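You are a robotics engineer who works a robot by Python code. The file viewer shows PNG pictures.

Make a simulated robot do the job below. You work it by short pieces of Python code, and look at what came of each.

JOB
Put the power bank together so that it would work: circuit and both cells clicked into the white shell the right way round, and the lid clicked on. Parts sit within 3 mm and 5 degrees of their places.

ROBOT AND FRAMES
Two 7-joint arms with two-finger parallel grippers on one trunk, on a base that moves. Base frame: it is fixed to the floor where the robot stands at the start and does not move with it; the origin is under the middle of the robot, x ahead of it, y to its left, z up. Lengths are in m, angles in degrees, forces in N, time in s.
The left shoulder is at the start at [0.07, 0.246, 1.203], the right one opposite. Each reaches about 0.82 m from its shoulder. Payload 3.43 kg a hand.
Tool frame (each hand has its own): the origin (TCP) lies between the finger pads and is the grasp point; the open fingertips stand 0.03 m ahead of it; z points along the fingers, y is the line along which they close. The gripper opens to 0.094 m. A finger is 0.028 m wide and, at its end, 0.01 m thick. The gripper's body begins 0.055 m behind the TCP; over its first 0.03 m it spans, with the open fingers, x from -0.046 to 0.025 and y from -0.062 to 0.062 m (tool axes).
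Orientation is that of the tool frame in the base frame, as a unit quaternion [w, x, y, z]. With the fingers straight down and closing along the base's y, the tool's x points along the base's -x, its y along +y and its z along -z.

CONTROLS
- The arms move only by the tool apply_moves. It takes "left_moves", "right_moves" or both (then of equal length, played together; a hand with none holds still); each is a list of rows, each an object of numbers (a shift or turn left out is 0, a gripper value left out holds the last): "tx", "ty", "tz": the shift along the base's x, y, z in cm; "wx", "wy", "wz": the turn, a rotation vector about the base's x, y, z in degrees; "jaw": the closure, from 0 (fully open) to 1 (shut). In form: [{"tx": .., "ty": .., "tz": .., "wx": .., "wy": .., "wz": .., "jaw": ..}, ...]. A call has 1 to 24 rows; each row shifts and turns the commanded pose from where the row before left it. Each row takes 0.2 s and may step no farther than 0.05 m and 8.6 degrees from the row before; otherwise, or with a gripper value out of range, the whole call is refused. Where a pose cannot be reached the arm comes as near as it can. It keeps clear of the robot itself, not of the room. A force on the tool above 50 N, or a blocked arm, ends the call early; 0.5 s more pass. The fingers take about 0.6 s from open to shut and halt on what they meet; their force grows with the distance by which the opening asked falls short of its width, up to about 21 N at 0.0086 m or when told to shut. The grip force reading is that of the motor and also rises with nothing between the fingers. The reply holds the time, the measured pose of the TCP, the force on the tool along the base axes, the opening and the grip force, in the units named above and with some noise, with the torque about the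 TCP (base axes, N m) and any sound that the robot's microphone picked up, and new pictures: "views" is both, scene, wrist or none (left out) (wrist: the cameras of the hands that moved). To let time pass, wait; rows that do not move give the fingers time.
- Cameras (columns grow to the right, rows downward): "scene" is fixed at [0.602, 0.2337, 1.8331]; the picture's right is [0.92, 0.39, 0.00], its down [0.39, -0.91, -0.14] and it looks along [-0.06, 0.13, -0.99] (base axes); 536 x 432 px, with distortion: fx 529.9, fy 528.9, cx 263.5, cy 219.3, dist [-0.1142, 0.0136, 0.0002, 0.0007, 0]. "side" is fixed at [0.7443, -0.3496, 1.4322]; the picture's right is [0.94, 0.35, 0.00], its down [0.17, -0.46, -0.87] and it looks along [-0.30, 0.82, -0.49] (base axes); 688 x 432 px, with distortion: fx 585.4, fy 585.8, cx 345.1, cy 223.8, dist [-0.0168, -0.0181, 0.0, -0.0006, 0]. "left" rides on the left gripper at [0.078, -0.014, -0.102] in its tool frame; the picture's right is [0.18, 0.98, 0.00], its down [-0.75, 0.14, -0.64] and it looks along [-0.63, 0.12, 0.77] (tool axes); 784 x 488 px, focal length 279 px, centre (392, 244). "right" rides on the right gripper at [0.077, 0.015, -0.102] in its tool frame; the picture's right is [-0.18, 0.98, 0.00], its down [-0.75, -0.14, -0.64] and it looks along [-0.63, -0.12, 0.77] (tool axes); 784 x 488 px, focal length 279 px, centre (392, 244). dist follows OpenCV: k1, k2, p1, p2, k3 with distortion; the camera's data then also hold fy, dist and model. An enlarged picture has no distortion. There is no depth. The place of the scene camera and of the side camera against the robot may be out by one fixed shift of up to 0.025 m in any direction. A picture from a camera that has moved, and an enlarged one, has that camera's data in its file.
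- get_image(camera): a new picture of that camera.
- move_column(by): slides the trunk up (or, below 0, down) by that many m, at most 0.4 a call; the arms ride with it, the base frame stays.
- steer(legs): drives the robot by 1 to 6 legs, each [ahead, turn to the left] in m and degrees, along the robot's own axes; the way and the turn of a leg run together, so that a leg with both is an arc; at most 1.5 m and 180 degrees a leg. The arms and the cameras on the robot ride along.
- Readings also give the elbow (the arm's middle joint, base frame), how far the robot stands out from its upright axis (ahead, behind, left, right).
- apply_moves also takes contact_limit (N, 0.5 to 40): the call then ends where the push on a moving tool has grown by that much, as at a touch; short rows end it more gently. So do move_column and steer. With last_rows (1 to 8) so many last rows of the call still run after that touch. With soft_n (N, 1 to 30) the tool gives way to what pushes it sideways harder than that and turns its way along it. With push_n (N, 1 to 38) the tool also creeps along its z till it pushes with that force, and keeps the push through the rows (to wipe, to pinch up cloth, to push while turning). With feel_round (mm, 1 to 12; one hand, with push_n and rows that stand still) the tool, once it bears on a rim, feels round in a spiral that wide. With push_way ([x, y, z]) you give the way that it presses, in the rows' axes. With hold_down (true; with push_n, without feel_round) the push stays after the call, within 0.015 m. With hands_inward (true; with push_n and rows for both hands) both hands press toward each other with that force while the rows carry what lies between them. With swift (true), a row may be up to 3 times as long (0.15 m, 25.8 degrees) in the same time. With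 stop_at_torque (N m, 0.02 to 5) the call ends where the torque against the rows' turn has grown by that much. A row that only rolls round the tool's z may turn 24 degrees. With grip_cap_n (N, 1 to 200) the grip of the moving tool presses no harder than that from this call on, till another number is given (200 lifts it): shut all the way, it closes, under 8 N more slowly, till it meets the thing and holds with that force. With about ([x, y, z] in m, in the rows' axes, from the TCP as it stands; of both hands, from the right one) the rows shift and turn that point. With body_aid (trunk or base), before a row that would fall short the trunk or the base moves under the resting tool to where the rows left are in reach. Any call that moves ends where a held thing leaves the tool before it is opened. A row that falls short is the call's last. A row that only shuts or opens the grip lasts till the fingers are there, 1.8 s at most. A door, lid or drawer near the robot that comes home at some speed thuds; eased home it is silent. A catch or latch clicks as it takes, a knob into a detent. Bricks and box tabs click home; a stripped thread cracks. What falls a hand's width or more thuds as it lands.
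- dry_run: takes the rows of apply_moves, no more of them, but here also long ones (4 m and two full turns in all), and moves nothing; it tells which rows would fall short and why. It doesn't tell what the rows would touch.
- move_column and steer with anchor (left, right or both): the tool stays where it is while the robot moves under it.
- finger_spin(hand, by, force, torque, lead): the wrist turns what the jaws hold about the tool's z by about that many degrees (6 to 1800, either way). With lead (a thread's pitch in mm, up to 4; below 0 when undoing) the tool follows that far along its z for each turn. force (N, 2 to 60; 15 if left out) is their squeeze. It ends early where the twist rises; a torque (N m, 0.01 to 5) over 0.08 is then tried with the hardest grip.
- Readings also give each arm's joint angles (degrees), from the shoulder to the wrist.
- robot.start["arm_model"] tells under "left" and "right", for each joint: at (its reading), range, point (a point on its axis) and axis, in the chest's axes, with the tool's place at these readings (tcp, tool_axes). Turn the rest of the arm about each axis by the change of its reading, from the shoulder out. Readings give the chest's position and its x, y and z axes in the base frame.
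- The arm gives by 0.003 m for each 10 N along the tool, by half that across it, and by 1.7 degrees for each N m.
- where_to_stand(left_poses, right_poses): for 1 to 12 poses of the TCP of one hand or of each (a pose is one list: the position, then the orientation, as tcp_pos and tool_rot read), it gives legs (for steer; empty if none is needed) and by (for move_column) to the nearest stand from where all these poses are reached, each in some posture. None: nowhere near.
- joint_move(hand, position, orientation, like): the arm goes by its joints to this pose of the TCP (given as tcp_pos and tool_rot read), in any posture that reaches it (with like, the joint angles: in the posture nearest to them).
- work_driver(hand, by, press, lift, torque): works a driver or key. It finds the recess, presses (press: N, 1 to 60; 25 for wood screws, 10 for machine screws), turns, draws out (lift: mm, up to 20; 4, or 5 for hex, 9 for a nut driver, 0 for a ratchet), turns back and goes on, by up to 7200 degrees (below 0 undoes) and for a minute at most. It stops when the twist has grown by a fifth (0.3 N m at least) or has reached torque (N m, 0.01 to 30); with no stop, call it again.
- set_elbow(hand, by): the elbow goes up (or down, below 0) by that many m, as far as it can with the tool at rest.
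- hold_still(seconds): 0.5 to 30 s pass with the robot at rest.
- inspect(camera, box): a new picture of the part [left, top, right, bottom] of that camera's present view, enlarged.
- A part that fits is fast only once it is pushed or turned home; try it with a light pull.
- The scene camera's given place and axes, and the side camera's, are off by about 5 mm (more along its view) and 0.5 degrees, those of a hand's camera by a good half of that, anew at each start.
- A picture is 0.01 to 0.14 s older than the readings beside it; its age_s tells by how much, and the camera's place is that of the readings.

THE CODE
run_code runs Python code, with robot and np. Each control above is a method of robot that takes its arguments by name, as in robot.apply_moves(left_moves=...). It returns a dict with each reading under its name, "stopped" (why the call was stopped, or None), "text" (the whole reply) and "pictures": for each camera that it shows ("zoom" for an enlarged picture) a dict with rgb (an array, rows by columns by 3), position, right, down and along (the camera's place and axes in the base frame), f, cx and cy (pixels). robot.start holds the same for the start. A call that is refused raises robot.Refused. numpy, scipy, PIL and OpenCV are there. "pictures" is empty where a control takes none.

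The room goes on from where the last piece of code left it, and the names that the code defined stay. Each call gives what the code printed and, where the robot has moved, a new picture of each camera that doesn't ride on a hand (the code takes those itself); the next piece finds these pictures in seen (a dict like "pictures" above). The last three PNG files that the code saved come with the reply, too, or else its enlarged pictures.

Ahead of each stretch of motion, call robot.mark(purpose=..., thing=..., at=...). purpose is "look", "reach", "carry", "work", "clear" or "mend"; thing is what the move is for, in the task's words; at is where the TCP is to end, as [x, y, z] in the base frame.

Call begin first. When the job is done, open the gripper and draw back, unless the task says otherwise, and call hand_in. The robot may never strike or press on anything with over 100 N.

Request:
begin()

```text
The code runs in /workdir/runs/start0.
time: 0.0
left_tcp_pos: [0.3766, 0.4177, 1.2186]
left_tool_rot: [0.0, 0.0, 1.0, -0.001]
left_force: [0.2, 0.6, 0.4]
left_wrist_torque: [0.01, -0.03, -0.02]
left_finger_gap: 0.0941
left_grip_force: 0.1
left_joint angles: [169.6, -15.8, -41.6, 110.2, 44.9, -87.1, -21.0]
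left_elbow: [0.1445, 0.1872, 1.4765]
right_tcp_pos: [0.3539, 0.0587, 1.2019]
right_tool_rot: [0.0, 0.0, 1.0, 0.001]
right_force: [-0.2, 0.0, 0.0]
right_wrist_torque: [0.01, -0.01, 0.01]
right_finger_gap: 0.0938
right_grip_force: 0.0
right_joint angles: [139.3, 9.3, 75.5, 97.5, 108.0, 98.2, -131.9]
right_elbow: [0.2655, -0.2635, 1.4209]
trunk travel left (down, up): [-0.783, 0.057]
robot x, y, heading: [0.0011, -0.0009, 0.1]
stands out: [0.43, 0.272, 0.48, 0.323]
chest position: [-0.0007, 0.0013, 1.2025]
chest axes: [[1.0, 0.0, -0.0001], [0.0, 1.0, -0.0001], [0.0001, 0.0001, 1.0]]
at 0 s; pictures: scene, side
```

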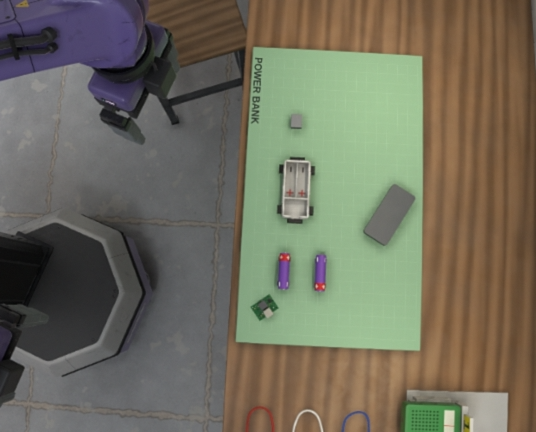

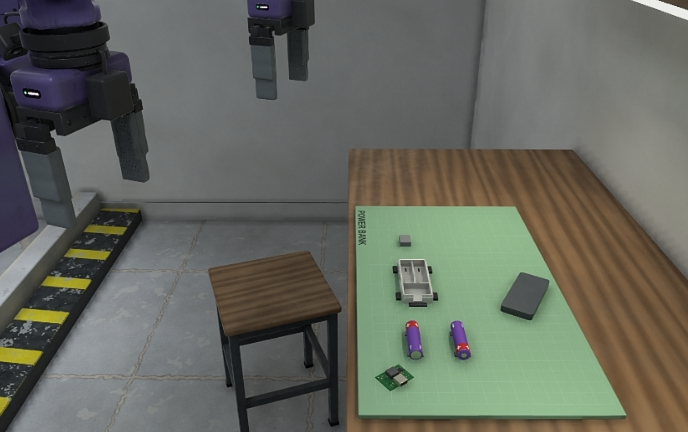

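```python
import numpy as np, cv2
from PIL import Image
print(robot.start.keys())
for k,v in robot.start['pictures'].items():
    print(k,{a:b for a,b in v.items() if a!='rgb'})
print(robot.start['arm_model'])
Z={}
def zoom(cam,box,name):
    r=robot.inspect(camera=cam,box=box)
    p=r['pictures']['zoom']; Z[name]=p
    Image.fromarray(p['rgb']).save(name+'.png')
    print(name,p['rgb'].shape,{a:b for a,b in p.items() if a!='rgb'})
    return p
zoom('scene',[256,150,336,230],'shell_top')
zoom('side',[375,245,455,315],'shell_side')
zoom('scene',[240,240,340,330],'parts_top')
```

```text
dict_keys(['stopped', 'text', 'time', 'left_tcp_pos', 'left_tool_rot', 'left_force', 'left_wrist_torque', 'left_finger_gap', 'left_grip_force', 'left_joint angles', 'left_elbow', 'right_tcp_pos', 'right_tool_rot', 'right_force', 'right_wrist_torque', 'right_finger_gap', 'right_grip_force', 'right_joint angles', 'right_elbow', 'trunk travel left (down, up)', 'robot x, y, heading', 'stands out', 'chest position', 'chest axes', 'pictures', 'arm_model'])
scene {'position': array([0.602 , 0.2337, 1.8331]), 'right': array([0.921 , 0.3896, 0.    ]), 'down': array([ 0.3857, -0.9118, -0.1411]), 'along': array([-0.055,  0.13 , -0.99 ]), 'f': 529.9, 'cx': 263.5, 'cy': 219.3, 'fy': 528.9, 'dist': array([-0.1142,  0.0136,  0.0002,  0.0007,  0.    ]), 'model': 'radial', 'age_s': 0.106}
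right {'position': array([0.2767, 0.0725, 1.305 ]), 'right': array([1.855e-01, 9.827e-01, 8.000e-04]), 'down': array([ 0.7534, -0.1427,  0.642 ]), 'along': array([ 0.631 , -0.1185, -0.7667]), 'f': 278.7, 'cx': 392.0, 'cy': 244.0, 'age_s': 0.121}
left {'position': array([0.2993, 0.4028, 1.3197]), 'right': array([-0.183 ,  0.9832, -0.0014]), 'down': array([0.7528, 0.141 , 0.643 ]), 'along': array([ 0.6323,  0.1166, -0.7659]), 'f': 278.7, 'cx': 392.0, 'cy': 244.0, 'age_s': 0.097}
side {'position': array([ 0.7443, -0.3496,  1.4322]), 'right': array([0.9377, 0.3474, 0.    ]), 'down': array([ 0.1687, -0.4554, -0.8742]), 'along': array([-0.3036,  0.8198, -0.4856]), 'f': 585.4, 'cx': 345.1, 'cy': 223.8, 'fy': 585.8, 'dist': array([-0.0168, -0.0181,  0.    , -0.0006,  0.    ]), 'model': 'radial', 'age_s': 0.102}
{'left': {'at': [169.6, -15.77, -41.59, 110.24, 44.95, -87.1, -20.98], 'range': [[-66.0, 170.0], [-23.0, 147.0], [-147.0, 147.0], [2.0, 144.0], [-164.0, 164.0], [-164.0, 164.0], [-172.0, 172.0]], 'point': [[0.0699, 0.1769, 0.0001], [0.0699, 0.2462, 0.0001], [0.0849, 0.2225, 0.0823], [0.1429, 0.1864, 0.2754], [0.2263, 0.2596, 0.2714], [0.3766, 0.4173, 0.206], [0.3766, 0.4173, 0.151]], 'axis': [[0.0, -1.0, -0.0001], [-0.9836, 0.0, 0.1804], [-0.1736, 0.2719, -0.9465], [-0.6162, 0.7197, 0.3198], [-0.6607, -0.6934, 0.2875], [0.3095, -0.8088, 0.5001], [-0.0006, -0.0003, 1.0]], 'slides': [False, False, False, False, False, False, False], 'tcp': [0.3767, 0.4174, 0.016], 'tool_axes': [[-1.0, 0.0003, -0.0006], [0.0003, 1.0, 0.0003], [0.0006, 0.0003, -1.0]]}, 'right': {'at': [139.28, 9.3, 75.49, 97.49, 108.0, 98.18, -131.94], 'range': [[-66.0, 170.0], [-23.0, 147.0], [-147.0, 147.0], [2.0, 144.0], [-164.0, 164.0], [-164.0, 164.0], [-172.0, 172.0]], 'point': [[0.0699, -0.1772, 0.0001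], [0.0699, -0.2464, 0.0001], [0.1258, -0.2604, 0.065], [0.2649, -0.2649, 0.2153], [0.307, -0.1623, 0.2219], [0.3537, 0.0579, 0.1897], [0.3538, 0.058, 0.1347]], 'axis': [[0.0, -1.0, -0.0001], [0.758, 0.0001, -0.6523], [0.6437, -0.1616, 0.748], [-0.7074, 0.2472, 0.6622], [0.2055, 0.9683, -0.1419], [-0.6434, 0.5799, -0.4997], [0.0006, 0.0015, -1.0]], 'slides': [False, False, False, False, False, False, False], 'tcp': [0.3538, 0.0582, -0.0003], 'tool_axes': [[-1.0, 0.0006, -0.0006], [0.0006, 1.0, 0.0014], [0.0006, 0.0015, -1.0]]}}
shell_top (434, 536, 3) {'position': array([0.602 , 0.2337, 1.8331]), 'right': array([0.921 , 0.3896, 0.    ]), 'down': array([ 0.3857, -0.9118, -0.1411]), 'along': array([-0.055,  0.13 , -0.99 ]), 'f': 2857.9, 'cx': 92.0, 'cy': 376.0, 'age_s': 0.106}
shell_side (433, 688, 3) {'position': array([ 0.7443, -0.3496,  1.4322]), 'right': array([0.9377, 0.3474, 0.    ]), 'down': array([ 0.1687, -0.4554, -0.8742]), 'along': array([-0.3036,  0.8198, -0.4856]), 'f': 3619.0, 'cx': -88.7, 'cy': -131.2, 'age_s': 0.102}
parts_top (434, 536, 3) {'position': array([0.602 , 0.2337, 1.8331]), 'right': array([0.921 , 0.3896, 0.    ]), 'down': array([ 0.3857, -0.9118, -0.1411]), 'along': array([-0.055,  0.13 , -0.99 ]), 'f': 2528.9, 'cx': 140.5, 'cy': -99.2, 'age_s': 0.106}
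at 0 s; pictures: shell_top.png, shell_side.png, parts_top.png
```

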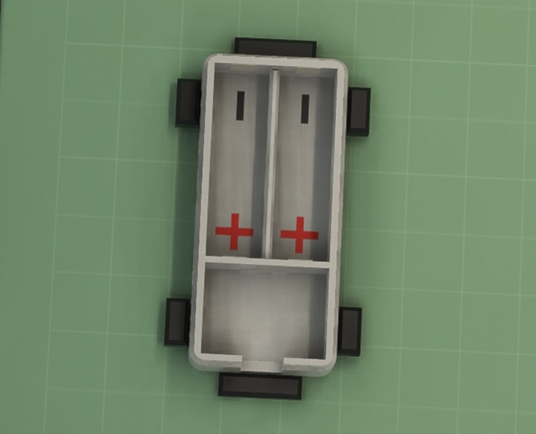

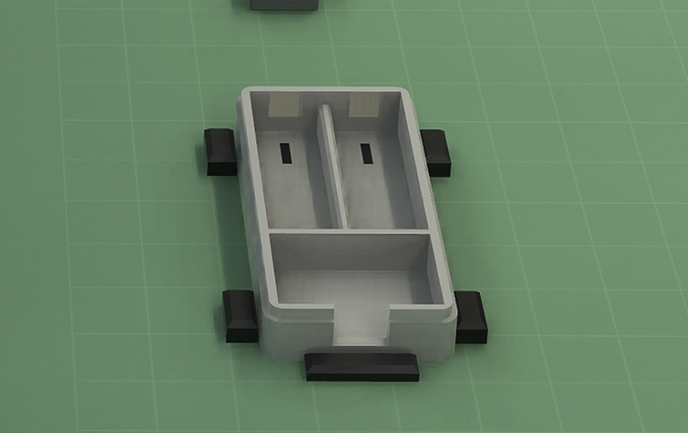

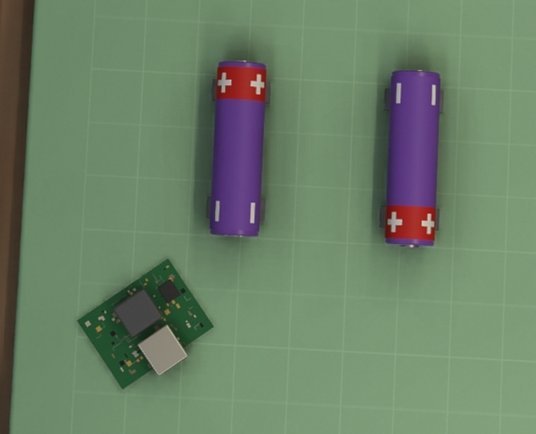

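```python
zoom('side',[365,310,485,400],'parts_side')
zoom('side',[485,262,565,328],'lid_side')
zoom('scene',[350,175,430,255],'lid_top')
```

```text
parts_side (433, 688, 3) {'position': array([ 0.7443, -0.3496,  1.4322]), 'right': array([0.9377, 0.3474, 0.    ]), 'down': array([ 0.1687, -0.4554, -0.8742]), 'along': array([-0.3036,  0.8198, -0.4856]), 'f': 2803.9, 'cx': -40.1, 'cy': -412.8, 'age_s': 0.102}
lid_side (433, 688, 3) {'position': array([ 0.7443, -0.3496,  1.4322]), 'right': array([0.9377, 0.3474, 0.    ]), 'down': array([ 0.1687, -0.4554, -0.8742]), 'along': array([-0.3036,  0.8198, -0.4856]), 'f': 3824.8, 'cx': -835.4, 'cy': -249.8, 'age_s': 0.102}
lid_top (434, 536, 3) {'position': array([0.602 , 0.2337, 1.8331]), 'right': array([0.921 , 0.3896, 0.    ]), 'down': array([ 0.3857, -0.9118, -0.1411]), 'along': array([-0.055,  0.13 , -0.99 ]), 'f': 2836.6, 'cx': -415.2, 'cy': 240.2, 'age_s': 0.106}
at 0 s; pictures: parts_side.png, lid_side.png, lid_top.png
```

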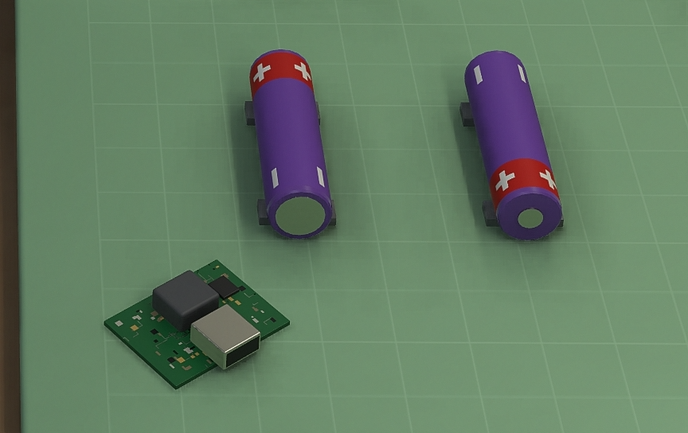

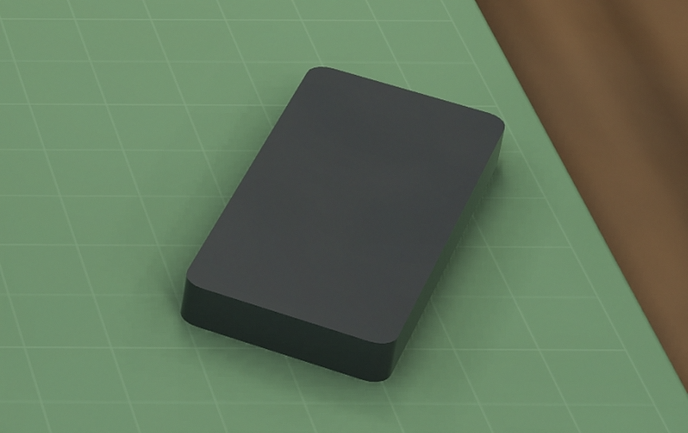

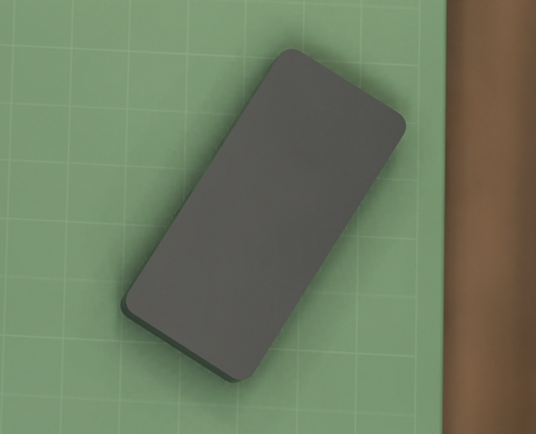

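```python
zoom('side',[365,355,425,400],'pcb_side')
zoom('side',[375,220,435,260],'blk_side')
zoom('scene',[271,100,321,140],'blk_top')
```

```text
pcb_side (433, 688, 3) {'position': array([ 0.7443, -0.3496,  1.4322]), 'right': array([0.9377, 0.3474, 0.    ]), 'down': array([ 0.1687, -0.4554, -0.8742]), 'along': array([-0.3036,  0.8198, -0.4856]), 'f': 5613.1, 'cx': -135.9, 'cy': -1258.6, 'age_s': 0.102}
blk_side (433, 688, 3) {'position': array([ 0.7443, -0.3496,  1.4322]), 'right': array([0.9377, 0.3474, 0.    ]), 'down': array([ 0.1687, -0.4554, -0.8742]), 'along': array([-0.3036,  0.8198, -0.4856]), 'f': 6342.7, 'cx': -305.4, 'cy': 40.7, 'age_s': 0.102}
blk_top (434, 536, 3) {'position': array([0.602 , 0.2337, 1.8331]), 'right': array([0.921 , 0.3896, 0.    ]), 'down': array([ 0.3857, -0.9118, -0.1411]), 'along': array([-0.055,  0.13 , -0.99 ]), 'f': 5641.4, 'cx': -80.3, 'cy': 1281.9, 'age_s': 0.106}
at 0 s; pictures: pcb_side.png, blk_side.png, blk_top.png
```

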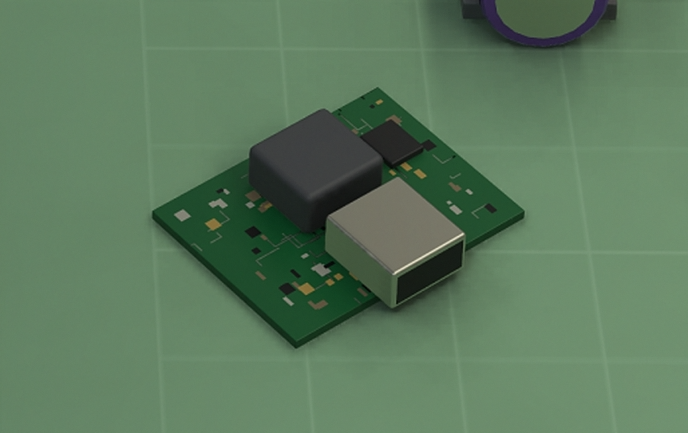

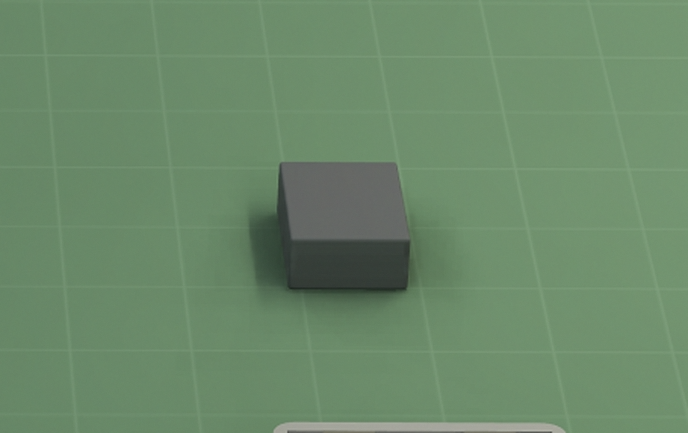

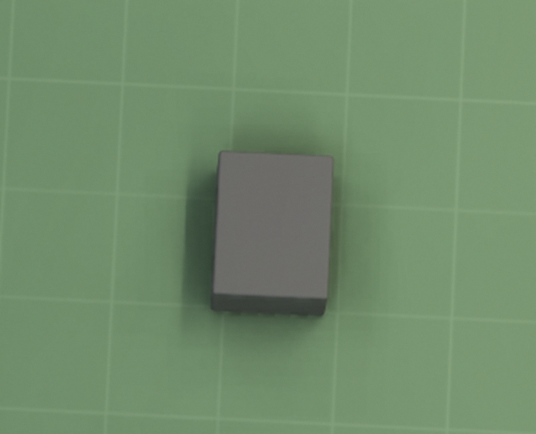

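```python
np.set_printoptions(precision=4,suppress=True,linewidth=160)
def ray(p,u,v):
    d=np.array(p['along'])+np.array(p['right'])*(u-p['cx'])/p['f']+np.array(p['down'])*(v-p['cy'])/p.get('fy',p['f'])
    return np.array(p['position'],float),d/np.linalg.norm(d)
def tri(*obs):
    A=np.zeros((3,3));b=np.zeros(3);R=[]
    for n,u,v in obs:
        o,d=ray(Z[n] if isinstance(n,str) else n,u,v);M=np.eye(3)-np.outer(d,d);A+=M;b+=M@o;R.append((o,M))
    x=np.linalg.solve(A,b)
    return x,[round(float(np.linalg.norm(M@(x-o)))*1000,1) for o,M in R]
def onz(n,u,v,z):
    o,d=ray(Z[n] if isinstance(n,str) else n,u,v);return o+d*(z-o[2])/d[2]
def proj(n,x):
    p=Z[n] if isinstance(n,str) else n
    d=np.array(x)-p['position'];z=d@p['along']
    return np.stack([p['cx']+p['f']*(d@p['right'])/z,p['cy']+p['f']*(d@p['down'])/z],-1)
for nm,o in dict(
 pcbA=[('parts_top',78,321),('pcb_side',152,213)],
 pcbB=[('parts_top',168,259),('pcb_side',378,87)],
 pcbC=[('parts_top',213,326),('pcb_side',525,211)],
 pcbD=[('parts_top',123,388),('pcb_side',296,341)],
 usb1=[('parts_top',161,375),('pcb_side',394,275)],
 usb2=[('parts_top',187,356),('pcb_side',465,234)],
 usb3=[('parts_top',166,325),('pcb_side',399,177)],
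 usb4=[('parts_top',139,344),('pcb_side',326,217)],
 sh_in_TL=[('shell_top',215,63),('shell_side',251,92)],
 sh_in_TR=[('shell_top',337,68),('shell_side',401,92)],
 sh_in_BL=[('shell_top',202,353),('shell_side',278,304)],
 sh_in_BR=[('shell_top',325,359),('shell_side',444,304)],
 blk1=[('blk_top',220,151),('blk_side',280,163)],
 blk2=[('blk_top',333,156),('blk_side',397,163)],
 blk3=[('blk_top',327,298),('blk_side',409,239)],
 blk4=[('blk_top',214,293),('blk_side',289,239)],
 c1plusL=[('parts_top',224,82),('parts_side',262,72)],
 c1plusR=[('parts_top',258,84),('parts_side',303,70)],
 c2plusL=[('parts_top',394,221),('parts_side',505,180)],
).items(): print(nm,*tri(*o))
for c in ['left','right']:
    r=robot.get_image(camera=c);p=r['pictures'][c];Z[c+'0']=p;Image.fromarray(p['rgb']).save(c+'0.png')
```

```text
pcbA [0.5855 0.2035 0.8826] [3.8, 3.8]
pcbB [0.6077 0.2376 0.8832] [3.5, 3.5]
pcbC [0.6328 0.2216 0.8826] [3.3, 3.3]
pcbD [0.6106 0.1876 0.8824] [3.6, 3.6]
usb1 [0.6213 0.1976 0.8887] [3.9, 3.9]
usb2 [0.6278 0.2078 0.8891] [3.4, 3.4]
usb3 [0.6165 0.2152 0.8891] [3.3, 3.3]
usb4 [0.6096 0.2048 0.8888] [3.7, 3.7]
sh_in_TL [0.5436 0.47   0.8963] [3.2, 3.2]
sh_in_TR [0.5821 0.4845 0.8962] [3.1, 3.1]
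sh_in_BL [0.577  0.3771 0.8964] [3.6, 3.6]
sh_in_BR [0.6157 0.3913 0.8966] [3.2, 3.2]
blk1 [0.5172 0.5597 0.8908] [3.3, 3.3]
blk2 [0.5357 0.5665 0.8909] [3.2, 3.2]
blk3 [0.5443 0.5423 0.8911] [3.4, 3.4]
blk4 [0.5258 0.5355 0.8911] [3.6, 3.6]
c1plusL [0.6017 0.3055 0.8971] [3.2, 3.2]
c1plusR [0.6134 0.3096 0.898 ] [3.4, 3.4]
c2plusL [0.6789 0.2829 0.8969] [3.1, 3.1]
at 0 s; pictures: left0.png, right0.png
```

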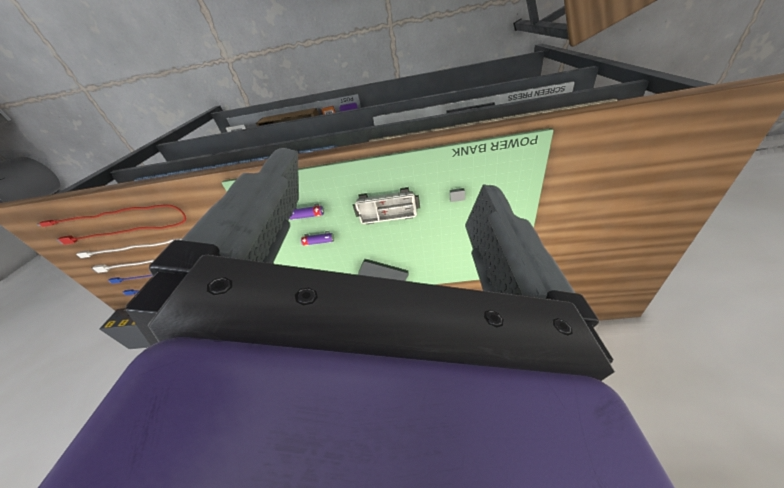

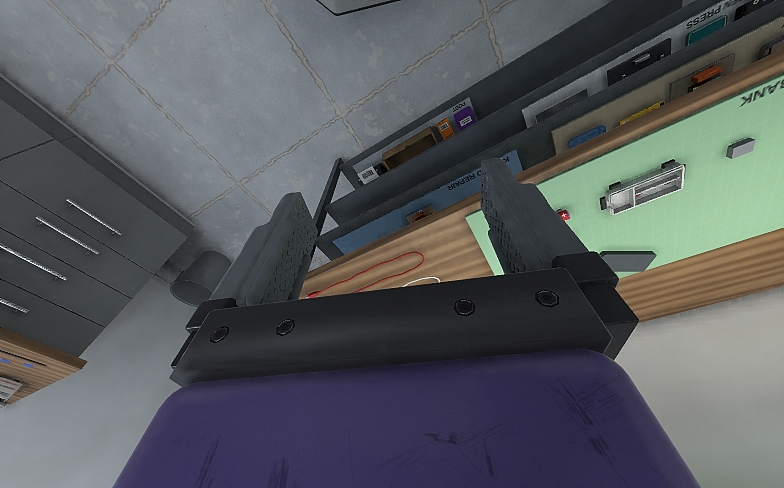

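```python
zoom('left',[345,165,475,246],'L0')
zoom('right',[590,120,770,232],'R0')
zoom('left',[270,185,400,266],'L0b')
```

```text
L0 (488, 784, 3) {'position': array([0.2993, 0.4028, 1.3197]), 'right': array([-0.183 ,  0.9832, -0.0014]), 'down': array([0.7528, 0.141 , 0.643 ]), 'along': array([ 0.6323,  0.1166, -0.7659]), 'f': 1678.9, 'cx': 283.6, 'cy': 476.0, 'age_s': 0.097}
R0 (488, 784, 3) {'position': array([0.2767, 0.0725, 1.305 ]), 'right': array([0.1855, 0.9827, 0.0008]), 'down': array([ 0.7534, -0.1427,  0.642 ]), 'along': array([ 0.631 , -0.1185, -0.7667]), 'f': 1213.8, 'cx': -862.4, 'cy': 540.2, 'age_s': 0.121}
L0b (488, 784, 3) {'position': array([0.2993, 0.4028, 1.3197]), 'right': array([-0.183 ,  0.9832, -0.0014]), 'down': array([0.7528, 0.141 , 0.643 ]), 'along': array([ 0.6323,  0.1166, -0.7659]), 'f': 1678.9, 'cx': 735.4, 'cy': 355.5, 'age_s': 0.097}
at 0 s; pictures: L0.png, R0.png, L0b.png
```

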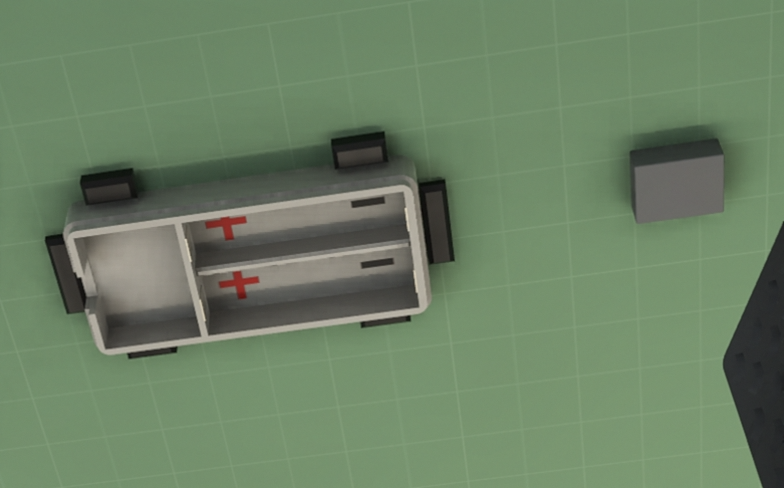

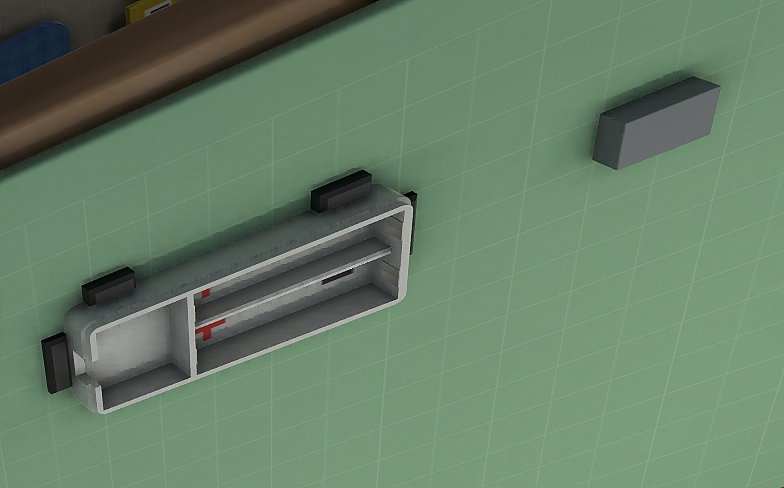

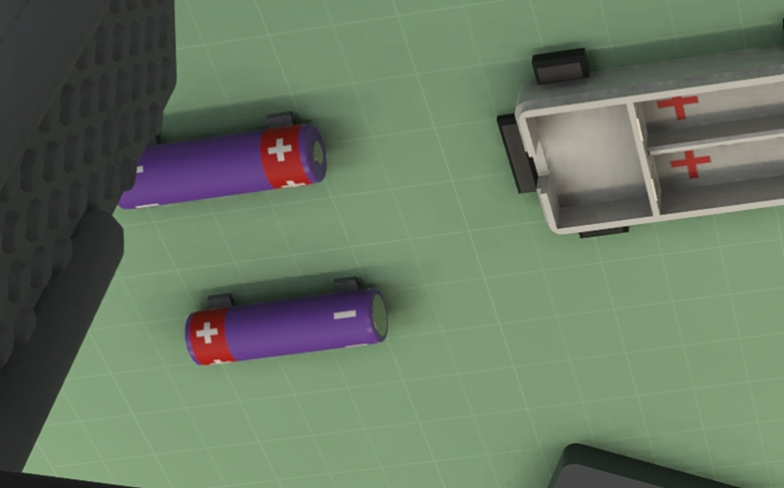

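```python
OBS=dict(
 sh_in_TL=[('shell_top',215,63),('shell_side',251,92),('L0',405,191),('R0',403,210)],
 sh_in_TR=[('shell_top',337,68),('shell_side',401,92),('L0',420,306),('R0',398,297)],
 sh_in_BL=[('shell_top',202,353),('shell_side',278,304),('L0',75,238),('R0',96,334)],
 sh_in_BR=[('shell_top',325,359),('shell_side',444,304),('L0',109,347),('R0',103,408)],
 blk1=[('blk_top',220,151),('blk_side',280,163),('L0',723,153),('R0',720,86)],
 blk2=[('blk_top',333,156),('blk_side',397,163),('L0',723,211),('R0',710,134)],
 blk3=[('blk_top',327,298),('blk_side',409,239),('L0',637,222),('R0',617,170)],
 blk4=[('blk_top',214,293),('blk_side',289,239),('L0',634,164),('R0',624,123)],
 plusR=[('shell_top',299,235),('L0',239,285)],
 minusR=[('shell_top',305,109),('shell_side',366,153),('L0',377,263)],
)
for k,o in OBS.items():
    if len(o)==4: print(k,tri(*o[:2]),tri(*o[2:]))
```

```text
sh_in_TL (array([0.5436, 0.47  , 0.8963]), [3.2, 3.2]) (array([0.5416, 0.482 , 0.8959]), [3.8, 3.8])
sh_in_TR (array([0.5821, 0.4845, 0.8962]), [3.1, 3.1]) (array([0.5791, 0.4956, 0.8967]), [3.7, 3.7])
sh_in_BL (array([0.577 , 0.3771, 0.8964]), [3.6, 3.6]) (array([0.5751, 0.3897, 0.8962]), [4.1, 4.1])
sh_in_BR (array([0.6157, 0.3913, 0.8966]), [3.2, 3.2]) (array([0.6136, 0.4042, 0.8946]), [3.9, 3.9])
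blk1 (array([0.5172, 0.5597, 0.8908]), [3.3, 3.3]) (array([0.5145, 0.5694, 0.8927]), [3.9, 3.9])
blk2 (array([0.5357, 0.5665, 0.8909]), [3.2, 3.2]) (array([0.5324, 0.576 , 0.8931]), [3.8, 3.8])
blk3 (array([0.5443, 0.5423, 0.8911]), [3.4, 3.4]) (array([0.5412, 0.5526, 0.8924]), [3.9, 3.9])
blk4 (array([0.5258, 0.5355, 0.8911]), [3.6, 3.6]) (array([0.523 , 0.5457, 0.8921]), [3.9, 3.9])
at 0 s; pictures: none, as the robot has not moved
```

```python
zoom('side',[0,90,200,240],'fingR')
zoom('side',[220,0,350,110],'fingL')
zoom('left',[200,130,580,320],'fingLc')
for nm,(u,v),z in [('tab1',(248,0),.878),('tab2',(223,431),.878),('stool',(245,45),.45),('stool2',(170,68),.45),('stoolleg',(177,122),0),('base',(150,290),.1)]:
    p=robot.start['pictures']['scene']
    K=np.array([[p['f'],0,p['cx']],[0,p['fy'],p['cy']],[0,0,1]])
    uu=cv2.undistortPoints(np.array([[[u,v]]],float),K,p['dist'],P=K)[0,0]
    print(nm,onz(p,*uu,z))
for u,v in [(287,44),(411,119),(244,386),(120,309)]: print(onz('lid_top',u,v,.892))
```

```text
fingR (433, 688, 3) {'position': array([ 0.7443, -0.3496,  1.4322]), 'right': array([0.9377, 0.3474, 0.    ]), 'down': array([ 0.1687, -0.4554, -0.8742]), 'along': array([-0.3036,  0.8198, -0.4856]), 'f': 1676.1, 'cx': 1036.7, 'cy': 386.3, 'age_s': 0.102}
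fingL (433, 688, 3) {'position': array([ 0.7443, -0.3496,  1.4322]), 'right': array([0.9377, 0.3474, 0.    ]), 'down': array([ 0.1687, -0.4554, -0.8742]), 'along': array([-0.3036,  0.8198, -0.4856]), 'f': 2292.1, 'cx': 579.8, 'cy': 878.8, 'age_s': 0.102}
fingLc (488, 784, 3) {'position': array([0.2993, 0.4028, 1.3197]), 'right': array([-0.183 ,  0.9832, -0.0014]), 'down': array([0.7528, 0.141 , 0.643 ]), 'along': array([ 0.6323,  0.1166, -0.7659]), 'f': 575.0, 'cx': 396.1, 'cy': 283.2, 'age_s': 0.097}
tab1 [0.3496 0.7514 0.878 ]
tab2 [ 0.6298 -0.0147  0.878 ]
stool [0.2845 0.8507 0.45  ]
stool2 [0.1187 0.7069 0.45  ]
stoolleg [0.0734 0.6804 0.    ]
base [0.2553 0.1016 0.1   ]
[0.7425 0.5117 0.892 ]
[0.7902 0.5038 0.892 ]
[0.7708 0.3976 0.892 ]
[0.7234 0.4055 0.892 ]
at 0 s; pictures: fingR.png, fingL.png, fingLc.png
```

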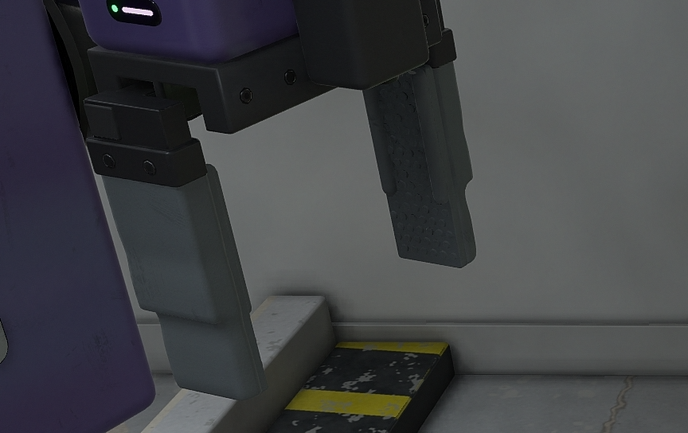

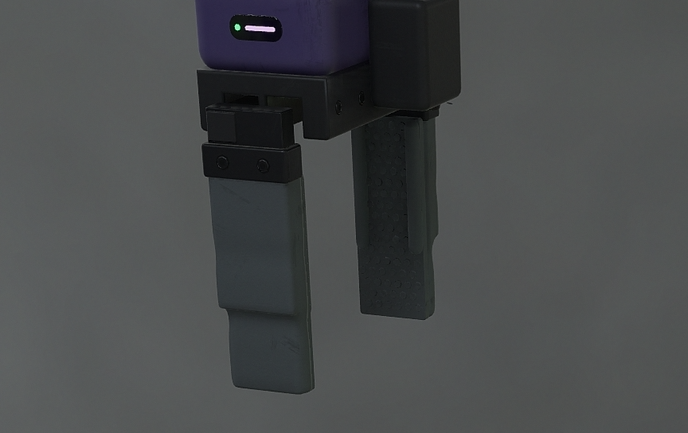

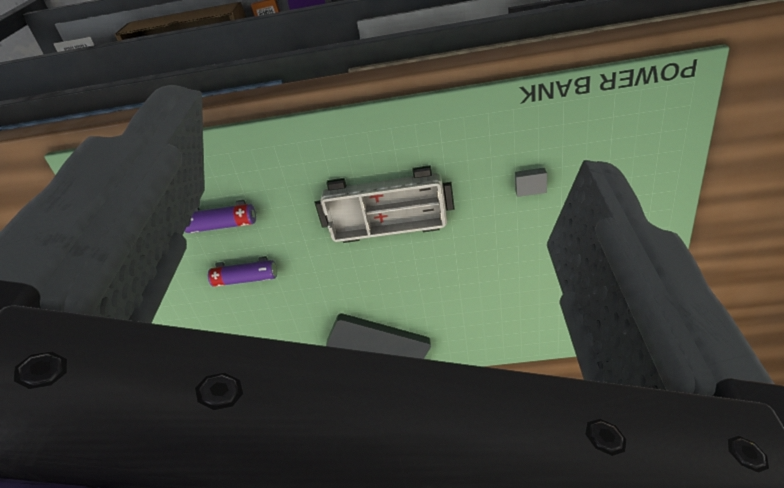

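```python
from scipy.spatial.transform import Rotation as Rot
def Rq(q): return Rot.from_quat([q[1],q[2],q[3],q[0]])
def qR(R): q=R.as_quat(); return [float(q[3]),float(q[0]),float(q[1]),float(q[2])]
S=robot.start
for h,names in [('left',['fingL','fingLc']),('right',['fingR'])]:
    P=np.array(S[h+'_tcp_pos']);R=Rq(S[h+'_tool_rot'])
    for sy in (-1,1):
        for sx in (-1,1):
            x=P+R.apply([sx*.014,sy*.047,.03])
            print(h,sx,sy,[proj(n,x) for n in names])
zoom('scene',[276,192,318,226],'bay_top')
zoom('scene',[243,290,285,324],'pcb_top')
zoom('side',[390,275,445,310],'bay_side')
```

```text
left -1 -1 [array([351.0259, 387.8638]), array([216.7099, 208.5261])]
left 1 -1 [array([280.4015, 379.7948]), array([215.0286, 110.1298])]
left -1 1 [array([454.5823, 320.8428]), array([550.0052, 259.1892])]
left 1 1 [array([389.0243, 314.0959]), array([588.3969, 174.2618])]
right -1 -1 [array([326.8437, 384.9713])]
right 1 -1 [array([257.2286, 370.4774])]
right -1 1 [array([504.9918, 267.8207])]
right 1 1 [array([441.5523, 256.719 ])]
bay_top (434, 536, 3) {'position': array([0.602 , 0.2337, 1.8331]), 'right': array([0.921 , 0.3896, 0.    ]), 'down': array([ 0.3857, -0.9118, -0.1411]), 'along': array([-0.055,  0.13 , -0.99 ]), 'f': 6728.9, 'cx': -158.3, 'cy': 348.1, 'age_s': 0.106}
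pcb_top (434, 536, 3) {'position': array([0.602 , 0.2337, 1.8331]), 'right': array([0.921 , 0.3896, 0.    ]), 'down': array([ 0.3857, -0.9118, -0.1411]), 'along': array([-0.055,  0.13 , -0.99 ]), 'f': 6678.1, 'cx': 261.4, 'cy': -894.1, 'age_s': 0.106}
bay_side (433, 688, 3) {'position': array([ 0.7443, -0.3496,  1.4322]), 'right': array([0.9377, 0.3474, 0.    ]), 'down': array([ 0.1687, -0.4554, -0.8742]), 'along': array([-0.3036,  0.8198, -0.4856]), 'f': 7237.9, 'cx': -552.0, 'cy': -633.3, 'age_s': 0.102}
at 0 s; pictures: bay_top.png, pcb_top.png, bay_side.png
```

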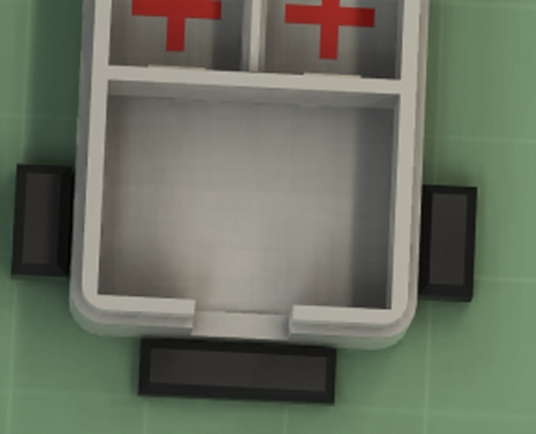

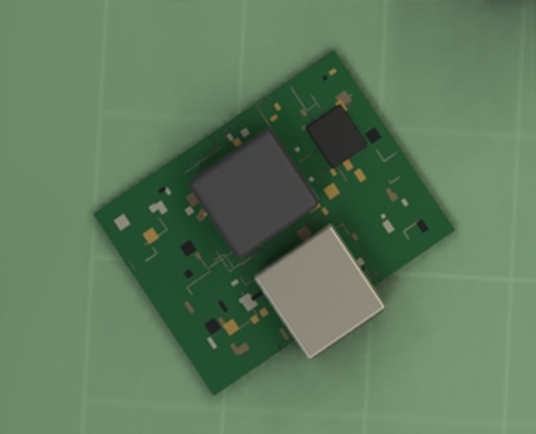

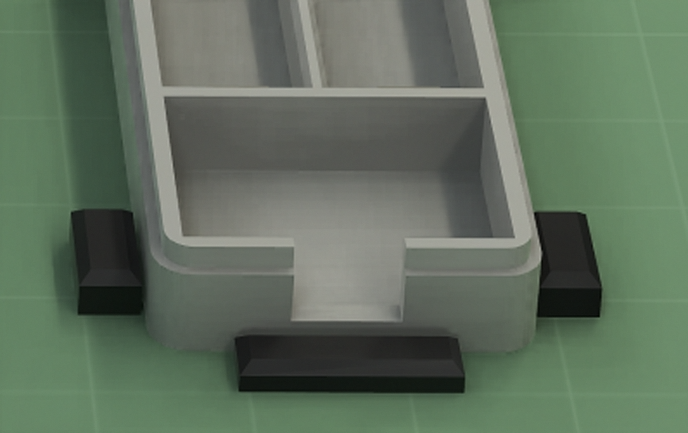

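```python
def show(n,pts,z,o=None,ang=20):
    u=np.array([np.cos(np.radians(ang)),np.sin(np.radians(ang)),0]);v=np.array([-u[1],u[0],0])
    out={}
    for k,px in pts.items():
        x=onz(n,*px[:2],px[2] if len(px)>2 else z)
        if o is None:o=x
        out[k]=x
        print(f'{k:8s}',x,' uv mm: %.1f %.1f'%((x-o)@u*1e3,(x-o)@v*1e3))
    return out
show('bay_top',dict(BL=(99,295),BR=(391,307),TL=(108,81),TR=(399,94),nL=(195,299),nR=(293,304),nLo=(194,315),wallo=(84,290),divT=(108,66)),.8964)
print()
show('pcb_top',dict(D=(214,394),C=(454,230),A=(94,214),B=(333,49),u1=(309,358,.889),u2=(384,306,.889),u3=(331,224,.889),u4=(255,277,.889),i1=(240,256,.89),i2=(319,202,.89),i3=(268,126,.89),i4=(189,180,.89)),.8826,ang=57.2)
print()
show('parts_top',dict(c1a=(242,62),c1b=(234,236),c2a=(416,70),c2b=(409,245),c1l=(213,150),c1r=(263,150)),.889)
# heights from side view
def hz(n,px,xy):
    o,d=ray(Z[n],*px);t=(np.array(xy[:2])-o[:2])@d[:2]/(d[:2]@d[:2]);return (o+t*d)[2]
a=onz('bay_side',164,97,.8964);print('bay floor',hz('bay_side',(250,171),onz('bay_side',250,97,.8964)))
print('notch floor',hz('bay_side',(292,321),onz('bay_side',295,247,.8964)-np.array([-.34,.94,0])*.0015), 'step',hz('bay_side',(295,268),onz('bay_side',295,247,.8964)),'bottom',hz('bay_side',(200,352),onz('bay_side',200,247,.8964)-np.array([-.34,.94,0])*.0015))
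print('blk bottom',hz('blk_side',(289,289),onz('blk_side',289,239,.8911)))
print('pcb bottom',hz('pcb_side',(296,349),onz('pcb_side',296,341,.8824)),'usb bottom',hz('pcb_side',(393,307),onz('pcb_side',394,275,.8887)))
print('ind',tri(('pcb_top',254,191),('pcb_side',316,152)))
print('lid bottom',hz('lid_side',(285,355),onz('lid_side',290,316,.892)))
def down(yaw): return Rot.from_euler('z',yaw,degrees=True)*Rq([0,0,1,0])
poses=[[.607,.225,.915]+qR(down(-33)),[.592,.41,.915]+qR(down(-70)),[.675,.32,.915]+qR(down(-70)),[.612,.295,.915]+qR(down(110)),[.612,.295,.915]+qR(down(-70)),[.56,.46,.915]+qR(down(110)),[.755,.465,.91]+qR(down(-100)),[.755,.465,.91]+qR(down(80))]
print(robot.where_to_stand(left_poses=poses)['text'])
print(robot.where_to_stand(left_poses=poses[:6])['text'])
```

```text
BL       [0.5804 0.3778 0.8964]  uv mm: 0.0 0.0
BR       [0.6189 0.3922 0.8964]  uv mm: 41.1 0.4
TL       [0.5698 0.4065 0.8964]  uv mm: -0.1 30.6
TR       [0.6084 0.4208 0.8964]  uv mm: 41.0 30.9
nL       [0.593  0.3825 0.8964]  uv mm: 13.5 0.1
nR       [0.606  0.3872 0.8964]  uv mm: 27.3 0.1
nLo      [0.5938 0.3803 0.8964]  uv mm: 13.5 -2.2
wallo    [0.5782 0.3776 0.8964]  uv mm: -2.1 0.6
divT     [0.569  0.4085 0.8964]  uv mm: -0.2 32.8

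D        [0.614  0.1883 0.8826]  uv mm: 0.0 0.0
C        [0.6362 0.2222 0.8826]  uv mm: 40.6 -0.3
A        [0.5888 0.2046 0.8826]  uv mm: 0.0 30.0
B        [0.6108 0.2388 0.8826]  uv mm: 40.7 30.1
u1       [0.6242 0.1982 0.889 ]  uv mm: 13.9 -3.1
u2       [0.631  0.2089 0.889 ]  uv mm: 26.5 -3.1
u3       [0.6199 0.2164 0.889 ]  uv mm: 26.8 10.3
u4       [0.6129 0.2055 0.889 ]  uv mm: 13.9 10.3
i1       [0.6099 0.2074 0.89  ]  uv mm: 13.9 13.9
i2       [0.6171 0.2185 0.89  ]  uv mm: 27.1 13.8
i3       [0.6065 0.2254 0.89  ]  uv mm: 27.2 26.4
i4       [0.5993 0.2143 0.89  ]  uv mm: 13.9 26.5

c1a      [0.6082 0.3164 0.889 ]  uv mm: 0.0 0.0
c1b      [0.6302 0.2557 0.889 ]  uv mm: -0.0 -64.6
c2a      [0.6692 0.339  0.889 ]  uv mm: 65.0 0.3
c2b      [0.6911 0.2779 0.889 ]  uv mm: 64.8 -64.5
c1l      [0.6109 0.282  0.889 ]  uv mm: -9.3 -33.3
c1r      [0.628  0.2892 0.889 ]  uv mm: 9.3 -32.3
bay floor 0.8848194640481364
notch floor 0.886095492175102 step 0.893191249809512 bottom 0.8813314823842939
blk bottom 0.8814045288015472
pcb bottom 0.8809547435752726 usb bottom 0.8829264752251873
ind (array([0.6048, 0.2155, 0.8895]), [3.5, 3.5])
lid bottom 0.8808800261469408
legs: [[0.0, 18.4], [0.2372, 0.0], [0.0, -18.4]]
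by: 0.0
legs: [[0.15, 0.0]]
by: 0.0
at 0 s; pictures: scene, side
```

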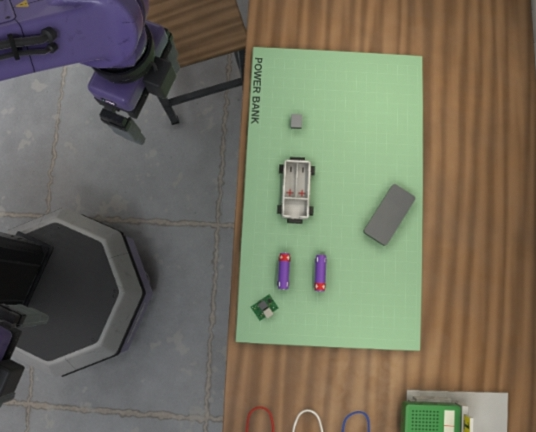

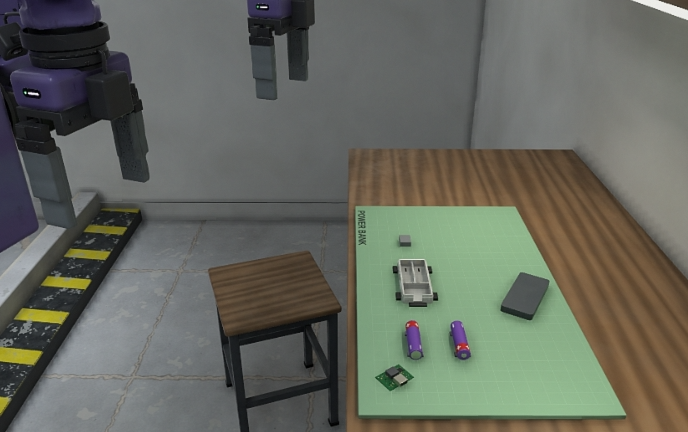

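```python
for dx in (.2,.22,.24,.26,.28):
    ps=[[p[0]-dx]+p[1:] for p in poses]+[[.755-dx,.465,.97]+qR(down(80))]
    print(dx,robot.where_to_stand(left_poses=ps)['text'].replace('\n',' '))
zoom('side',[190,190,400,432],'under')
zoom('right',[280,0,784,300],'underR')
```

```text
0.2 legs: [[0.075, 0.0]] by: 0.0
0.22 legs: [[0.075, 0.0]] by: 0.0
0.24 legs: [] by: 0.0
0.26 legs: [] by: 0.0
0.28 legs: [] by: 0.0
under (433, 688, 3) {'position': array([ 0.7443, -0.3496,  1.4322]), 'right': array([0.9377, 0.3474, 0.    ]), 'down': array([ 0.1687, -0.4554, -0.8742]), 'along': array([-0.3036,  0.8198, -0.4856]), 'f': 1045.5, 'cx': 433.6, 'cy': 60.3, 'age_s': 0.102}
underR (488, 784, 3) {'position': array([0.2767, 0.0725, 1.305 ]), 'right': array([0.1855, 0.9827, 0.0008]), 'down': array([ 0.7534, -0.1427,  0.642 ]), 'along': array([ 0.631 , -0.1185, -0.7667]), 'f': 433.5, 'cx': 174.2, 'cy': 379.6, 'age_s': 0.121}
at 0 s; pictures: scene, side, under.png, underR.png
```

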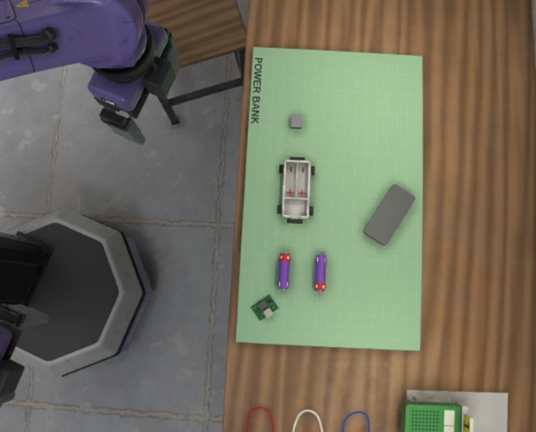

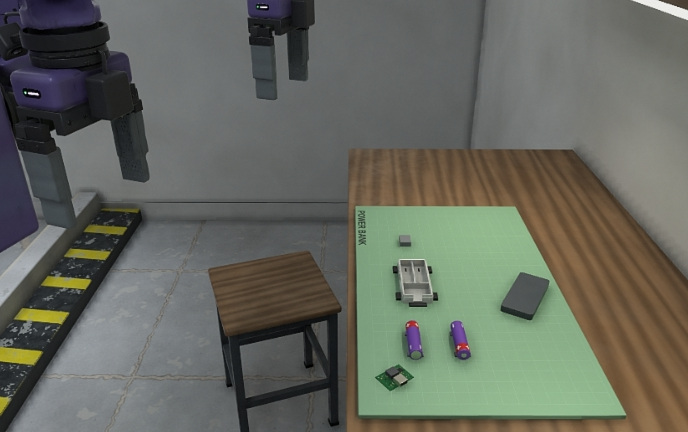

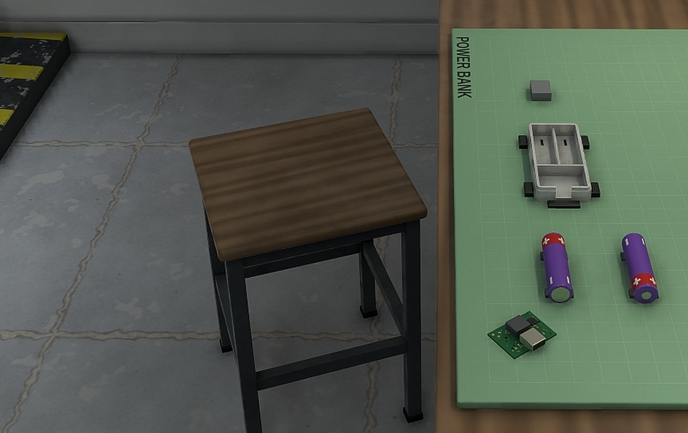

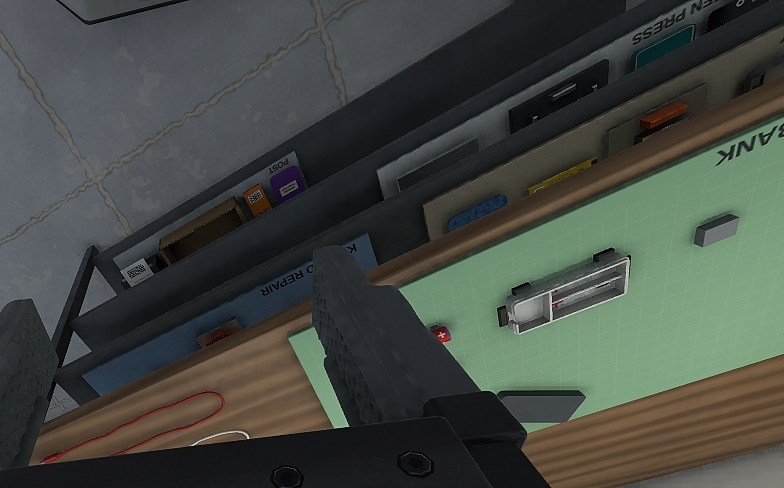

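```python
robot.mark(purpose='reach',thing='circuit',at=[0.632,0.418,1.219])
r=robot.steer(legs=[[0.255,0]])
print(r['text'])
def img(c,name):
    r=robot.get_image(camera=c);p=r['pictures'][c];Z[name]=p;Image.fromarray(p['rgb']).save(name+'.png');return r
r1=img('left','left1');img('right','right1')
print(r1.keys())
```

```text
time: 2.6
left_tcp_pos: [0.6287, 0.4208, 1.2195]
left_tool_rot: [0.001, -0.003, 1.0, 0.0]
left_force: [1.0, -0.3, -0.2]
left_wrist_torque: [-0.01, -0.01, 0.01]
left_finger_gap: 0.0941
left_grip_force: 0.0
left_joint angles: [169.6, -15.8, -41.6, 110.2, 44.9, -87.1, -21.0]
left_elbow: [0.3989, 0.1877, 1.4784]
right_tcp_pos: [0.6082, 0.0616, 1.202]
right_tool_rot: [0.0, -0.003, 1.0, 0.001]
right_force: [-0.2, 0.7, -0.7]
right_wrist_torque: [-0.03, -0.03, 0.01]
right_finger_gap: 0.0938
right_grip_force: 0.1
right_joint angles: [139.3, 9.3, 75.5, 97.5, 108.0, 98.2, -131.9]
right_elbow: [0.5193, -0.2612, 1.4162]
trunk travel left (down, up): [-0.783, 0.057]
robot x, y, heading: [0.2547, 0.0026, 0.5]
stands out: [0.429, 0.272, 0.48, 0.323]
chest position: [0.2529, 0.0013, 1.2031]
chest axes: [[1.0, 0.0054, 0.0009], [-0.0054, 1.0, -0.0001], [-0.0009, 0.0, 1.0]]
dict_keys(['stopped', 'text', 'taken', 'pictures'])
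at 3 s; pictures: scene, side, left1.png, right1.png
```

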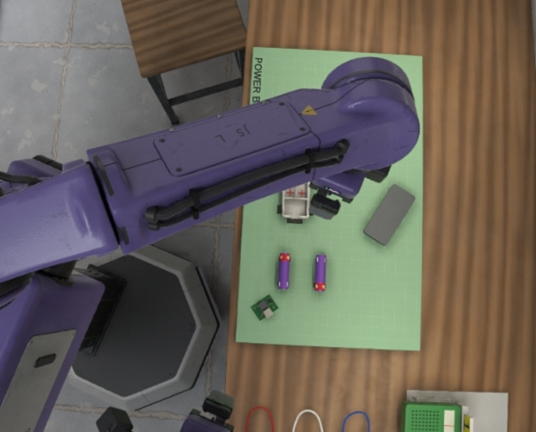

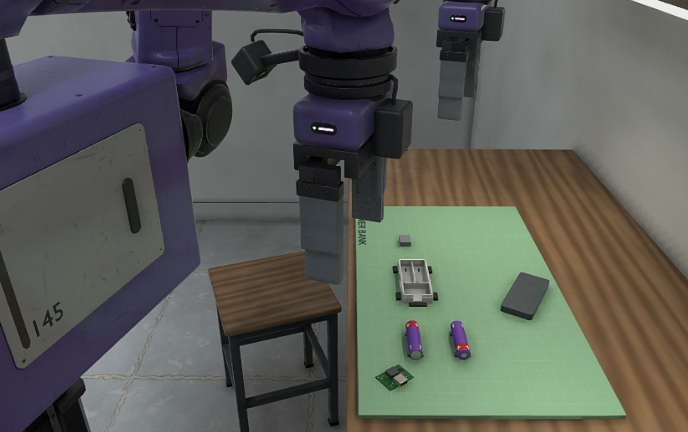

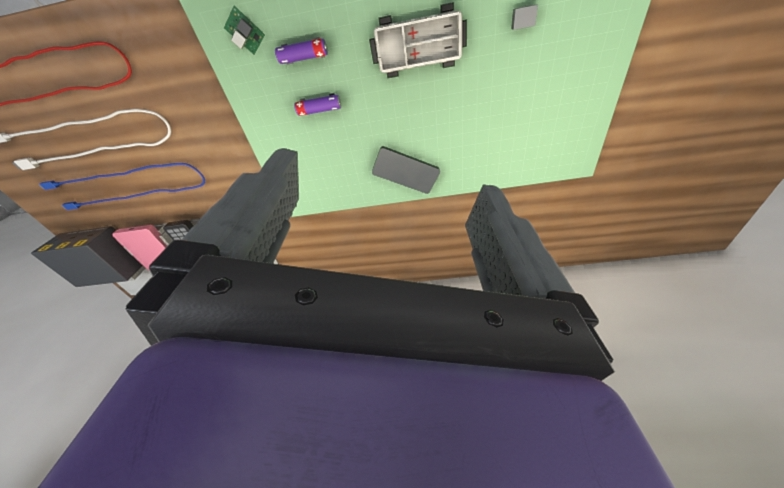

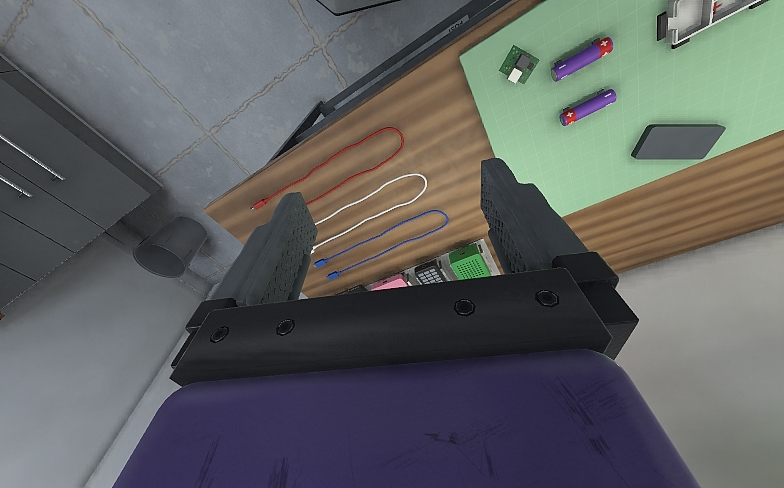

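```python
print(r1['text'],r1['taken'])
ST={'left0':robot.start,'left1':r}
zoom('left',[355,0,485,81],'L1s')
zoom('left',[210,0,340,81],'L1p')
zoom('left',[340,130,470,211],'L1l')
```

```text
taken 
L1s (488, 784, 3) {'position': array([0.5504, 0.4052, 1.3214]), 'right': array([-0.1905,  0.9817, -0.001 ]), 'down': array([0.7516, 0.1466, 0.6431]), 'along': array([ 0.6314,  0.1218, -0.7657]), 'f': 1678.9, 'cx': 223.3, 'cy': 1470.0, 'age_s': 0.126}
L1p (488, 784, 3) {'position': array([0.5504, 0.4052, 1.3214]), 'right': array([-0.1905,  0.9817, -0.001 ]), 'down': array([0.7516, 0.1466, 0.6431]), 'along': array([ 0.6314,  0.1218, -0.7657]), 'f': 1678.9, 'cx': 1096.9, 'cy': 1470.0, 'age_s': 0.126}
L1l (488, 784, 3) {'position': array([0.5504, 0.4052, 1.3214]), 'right': array([-0.1905,  0.9817, -0.001 ]), 'down': array([0.7516, 0.1466, 0.6431]), 'along': array([ 0.6314,  0.1218, -0.7657]), 'f': 1678.9, 'cx': 313.7, 'cy': 686.8, 'age_s': 0.126}
at 3 s; pictures: L1s.png, L1p.png, L1l.png
```

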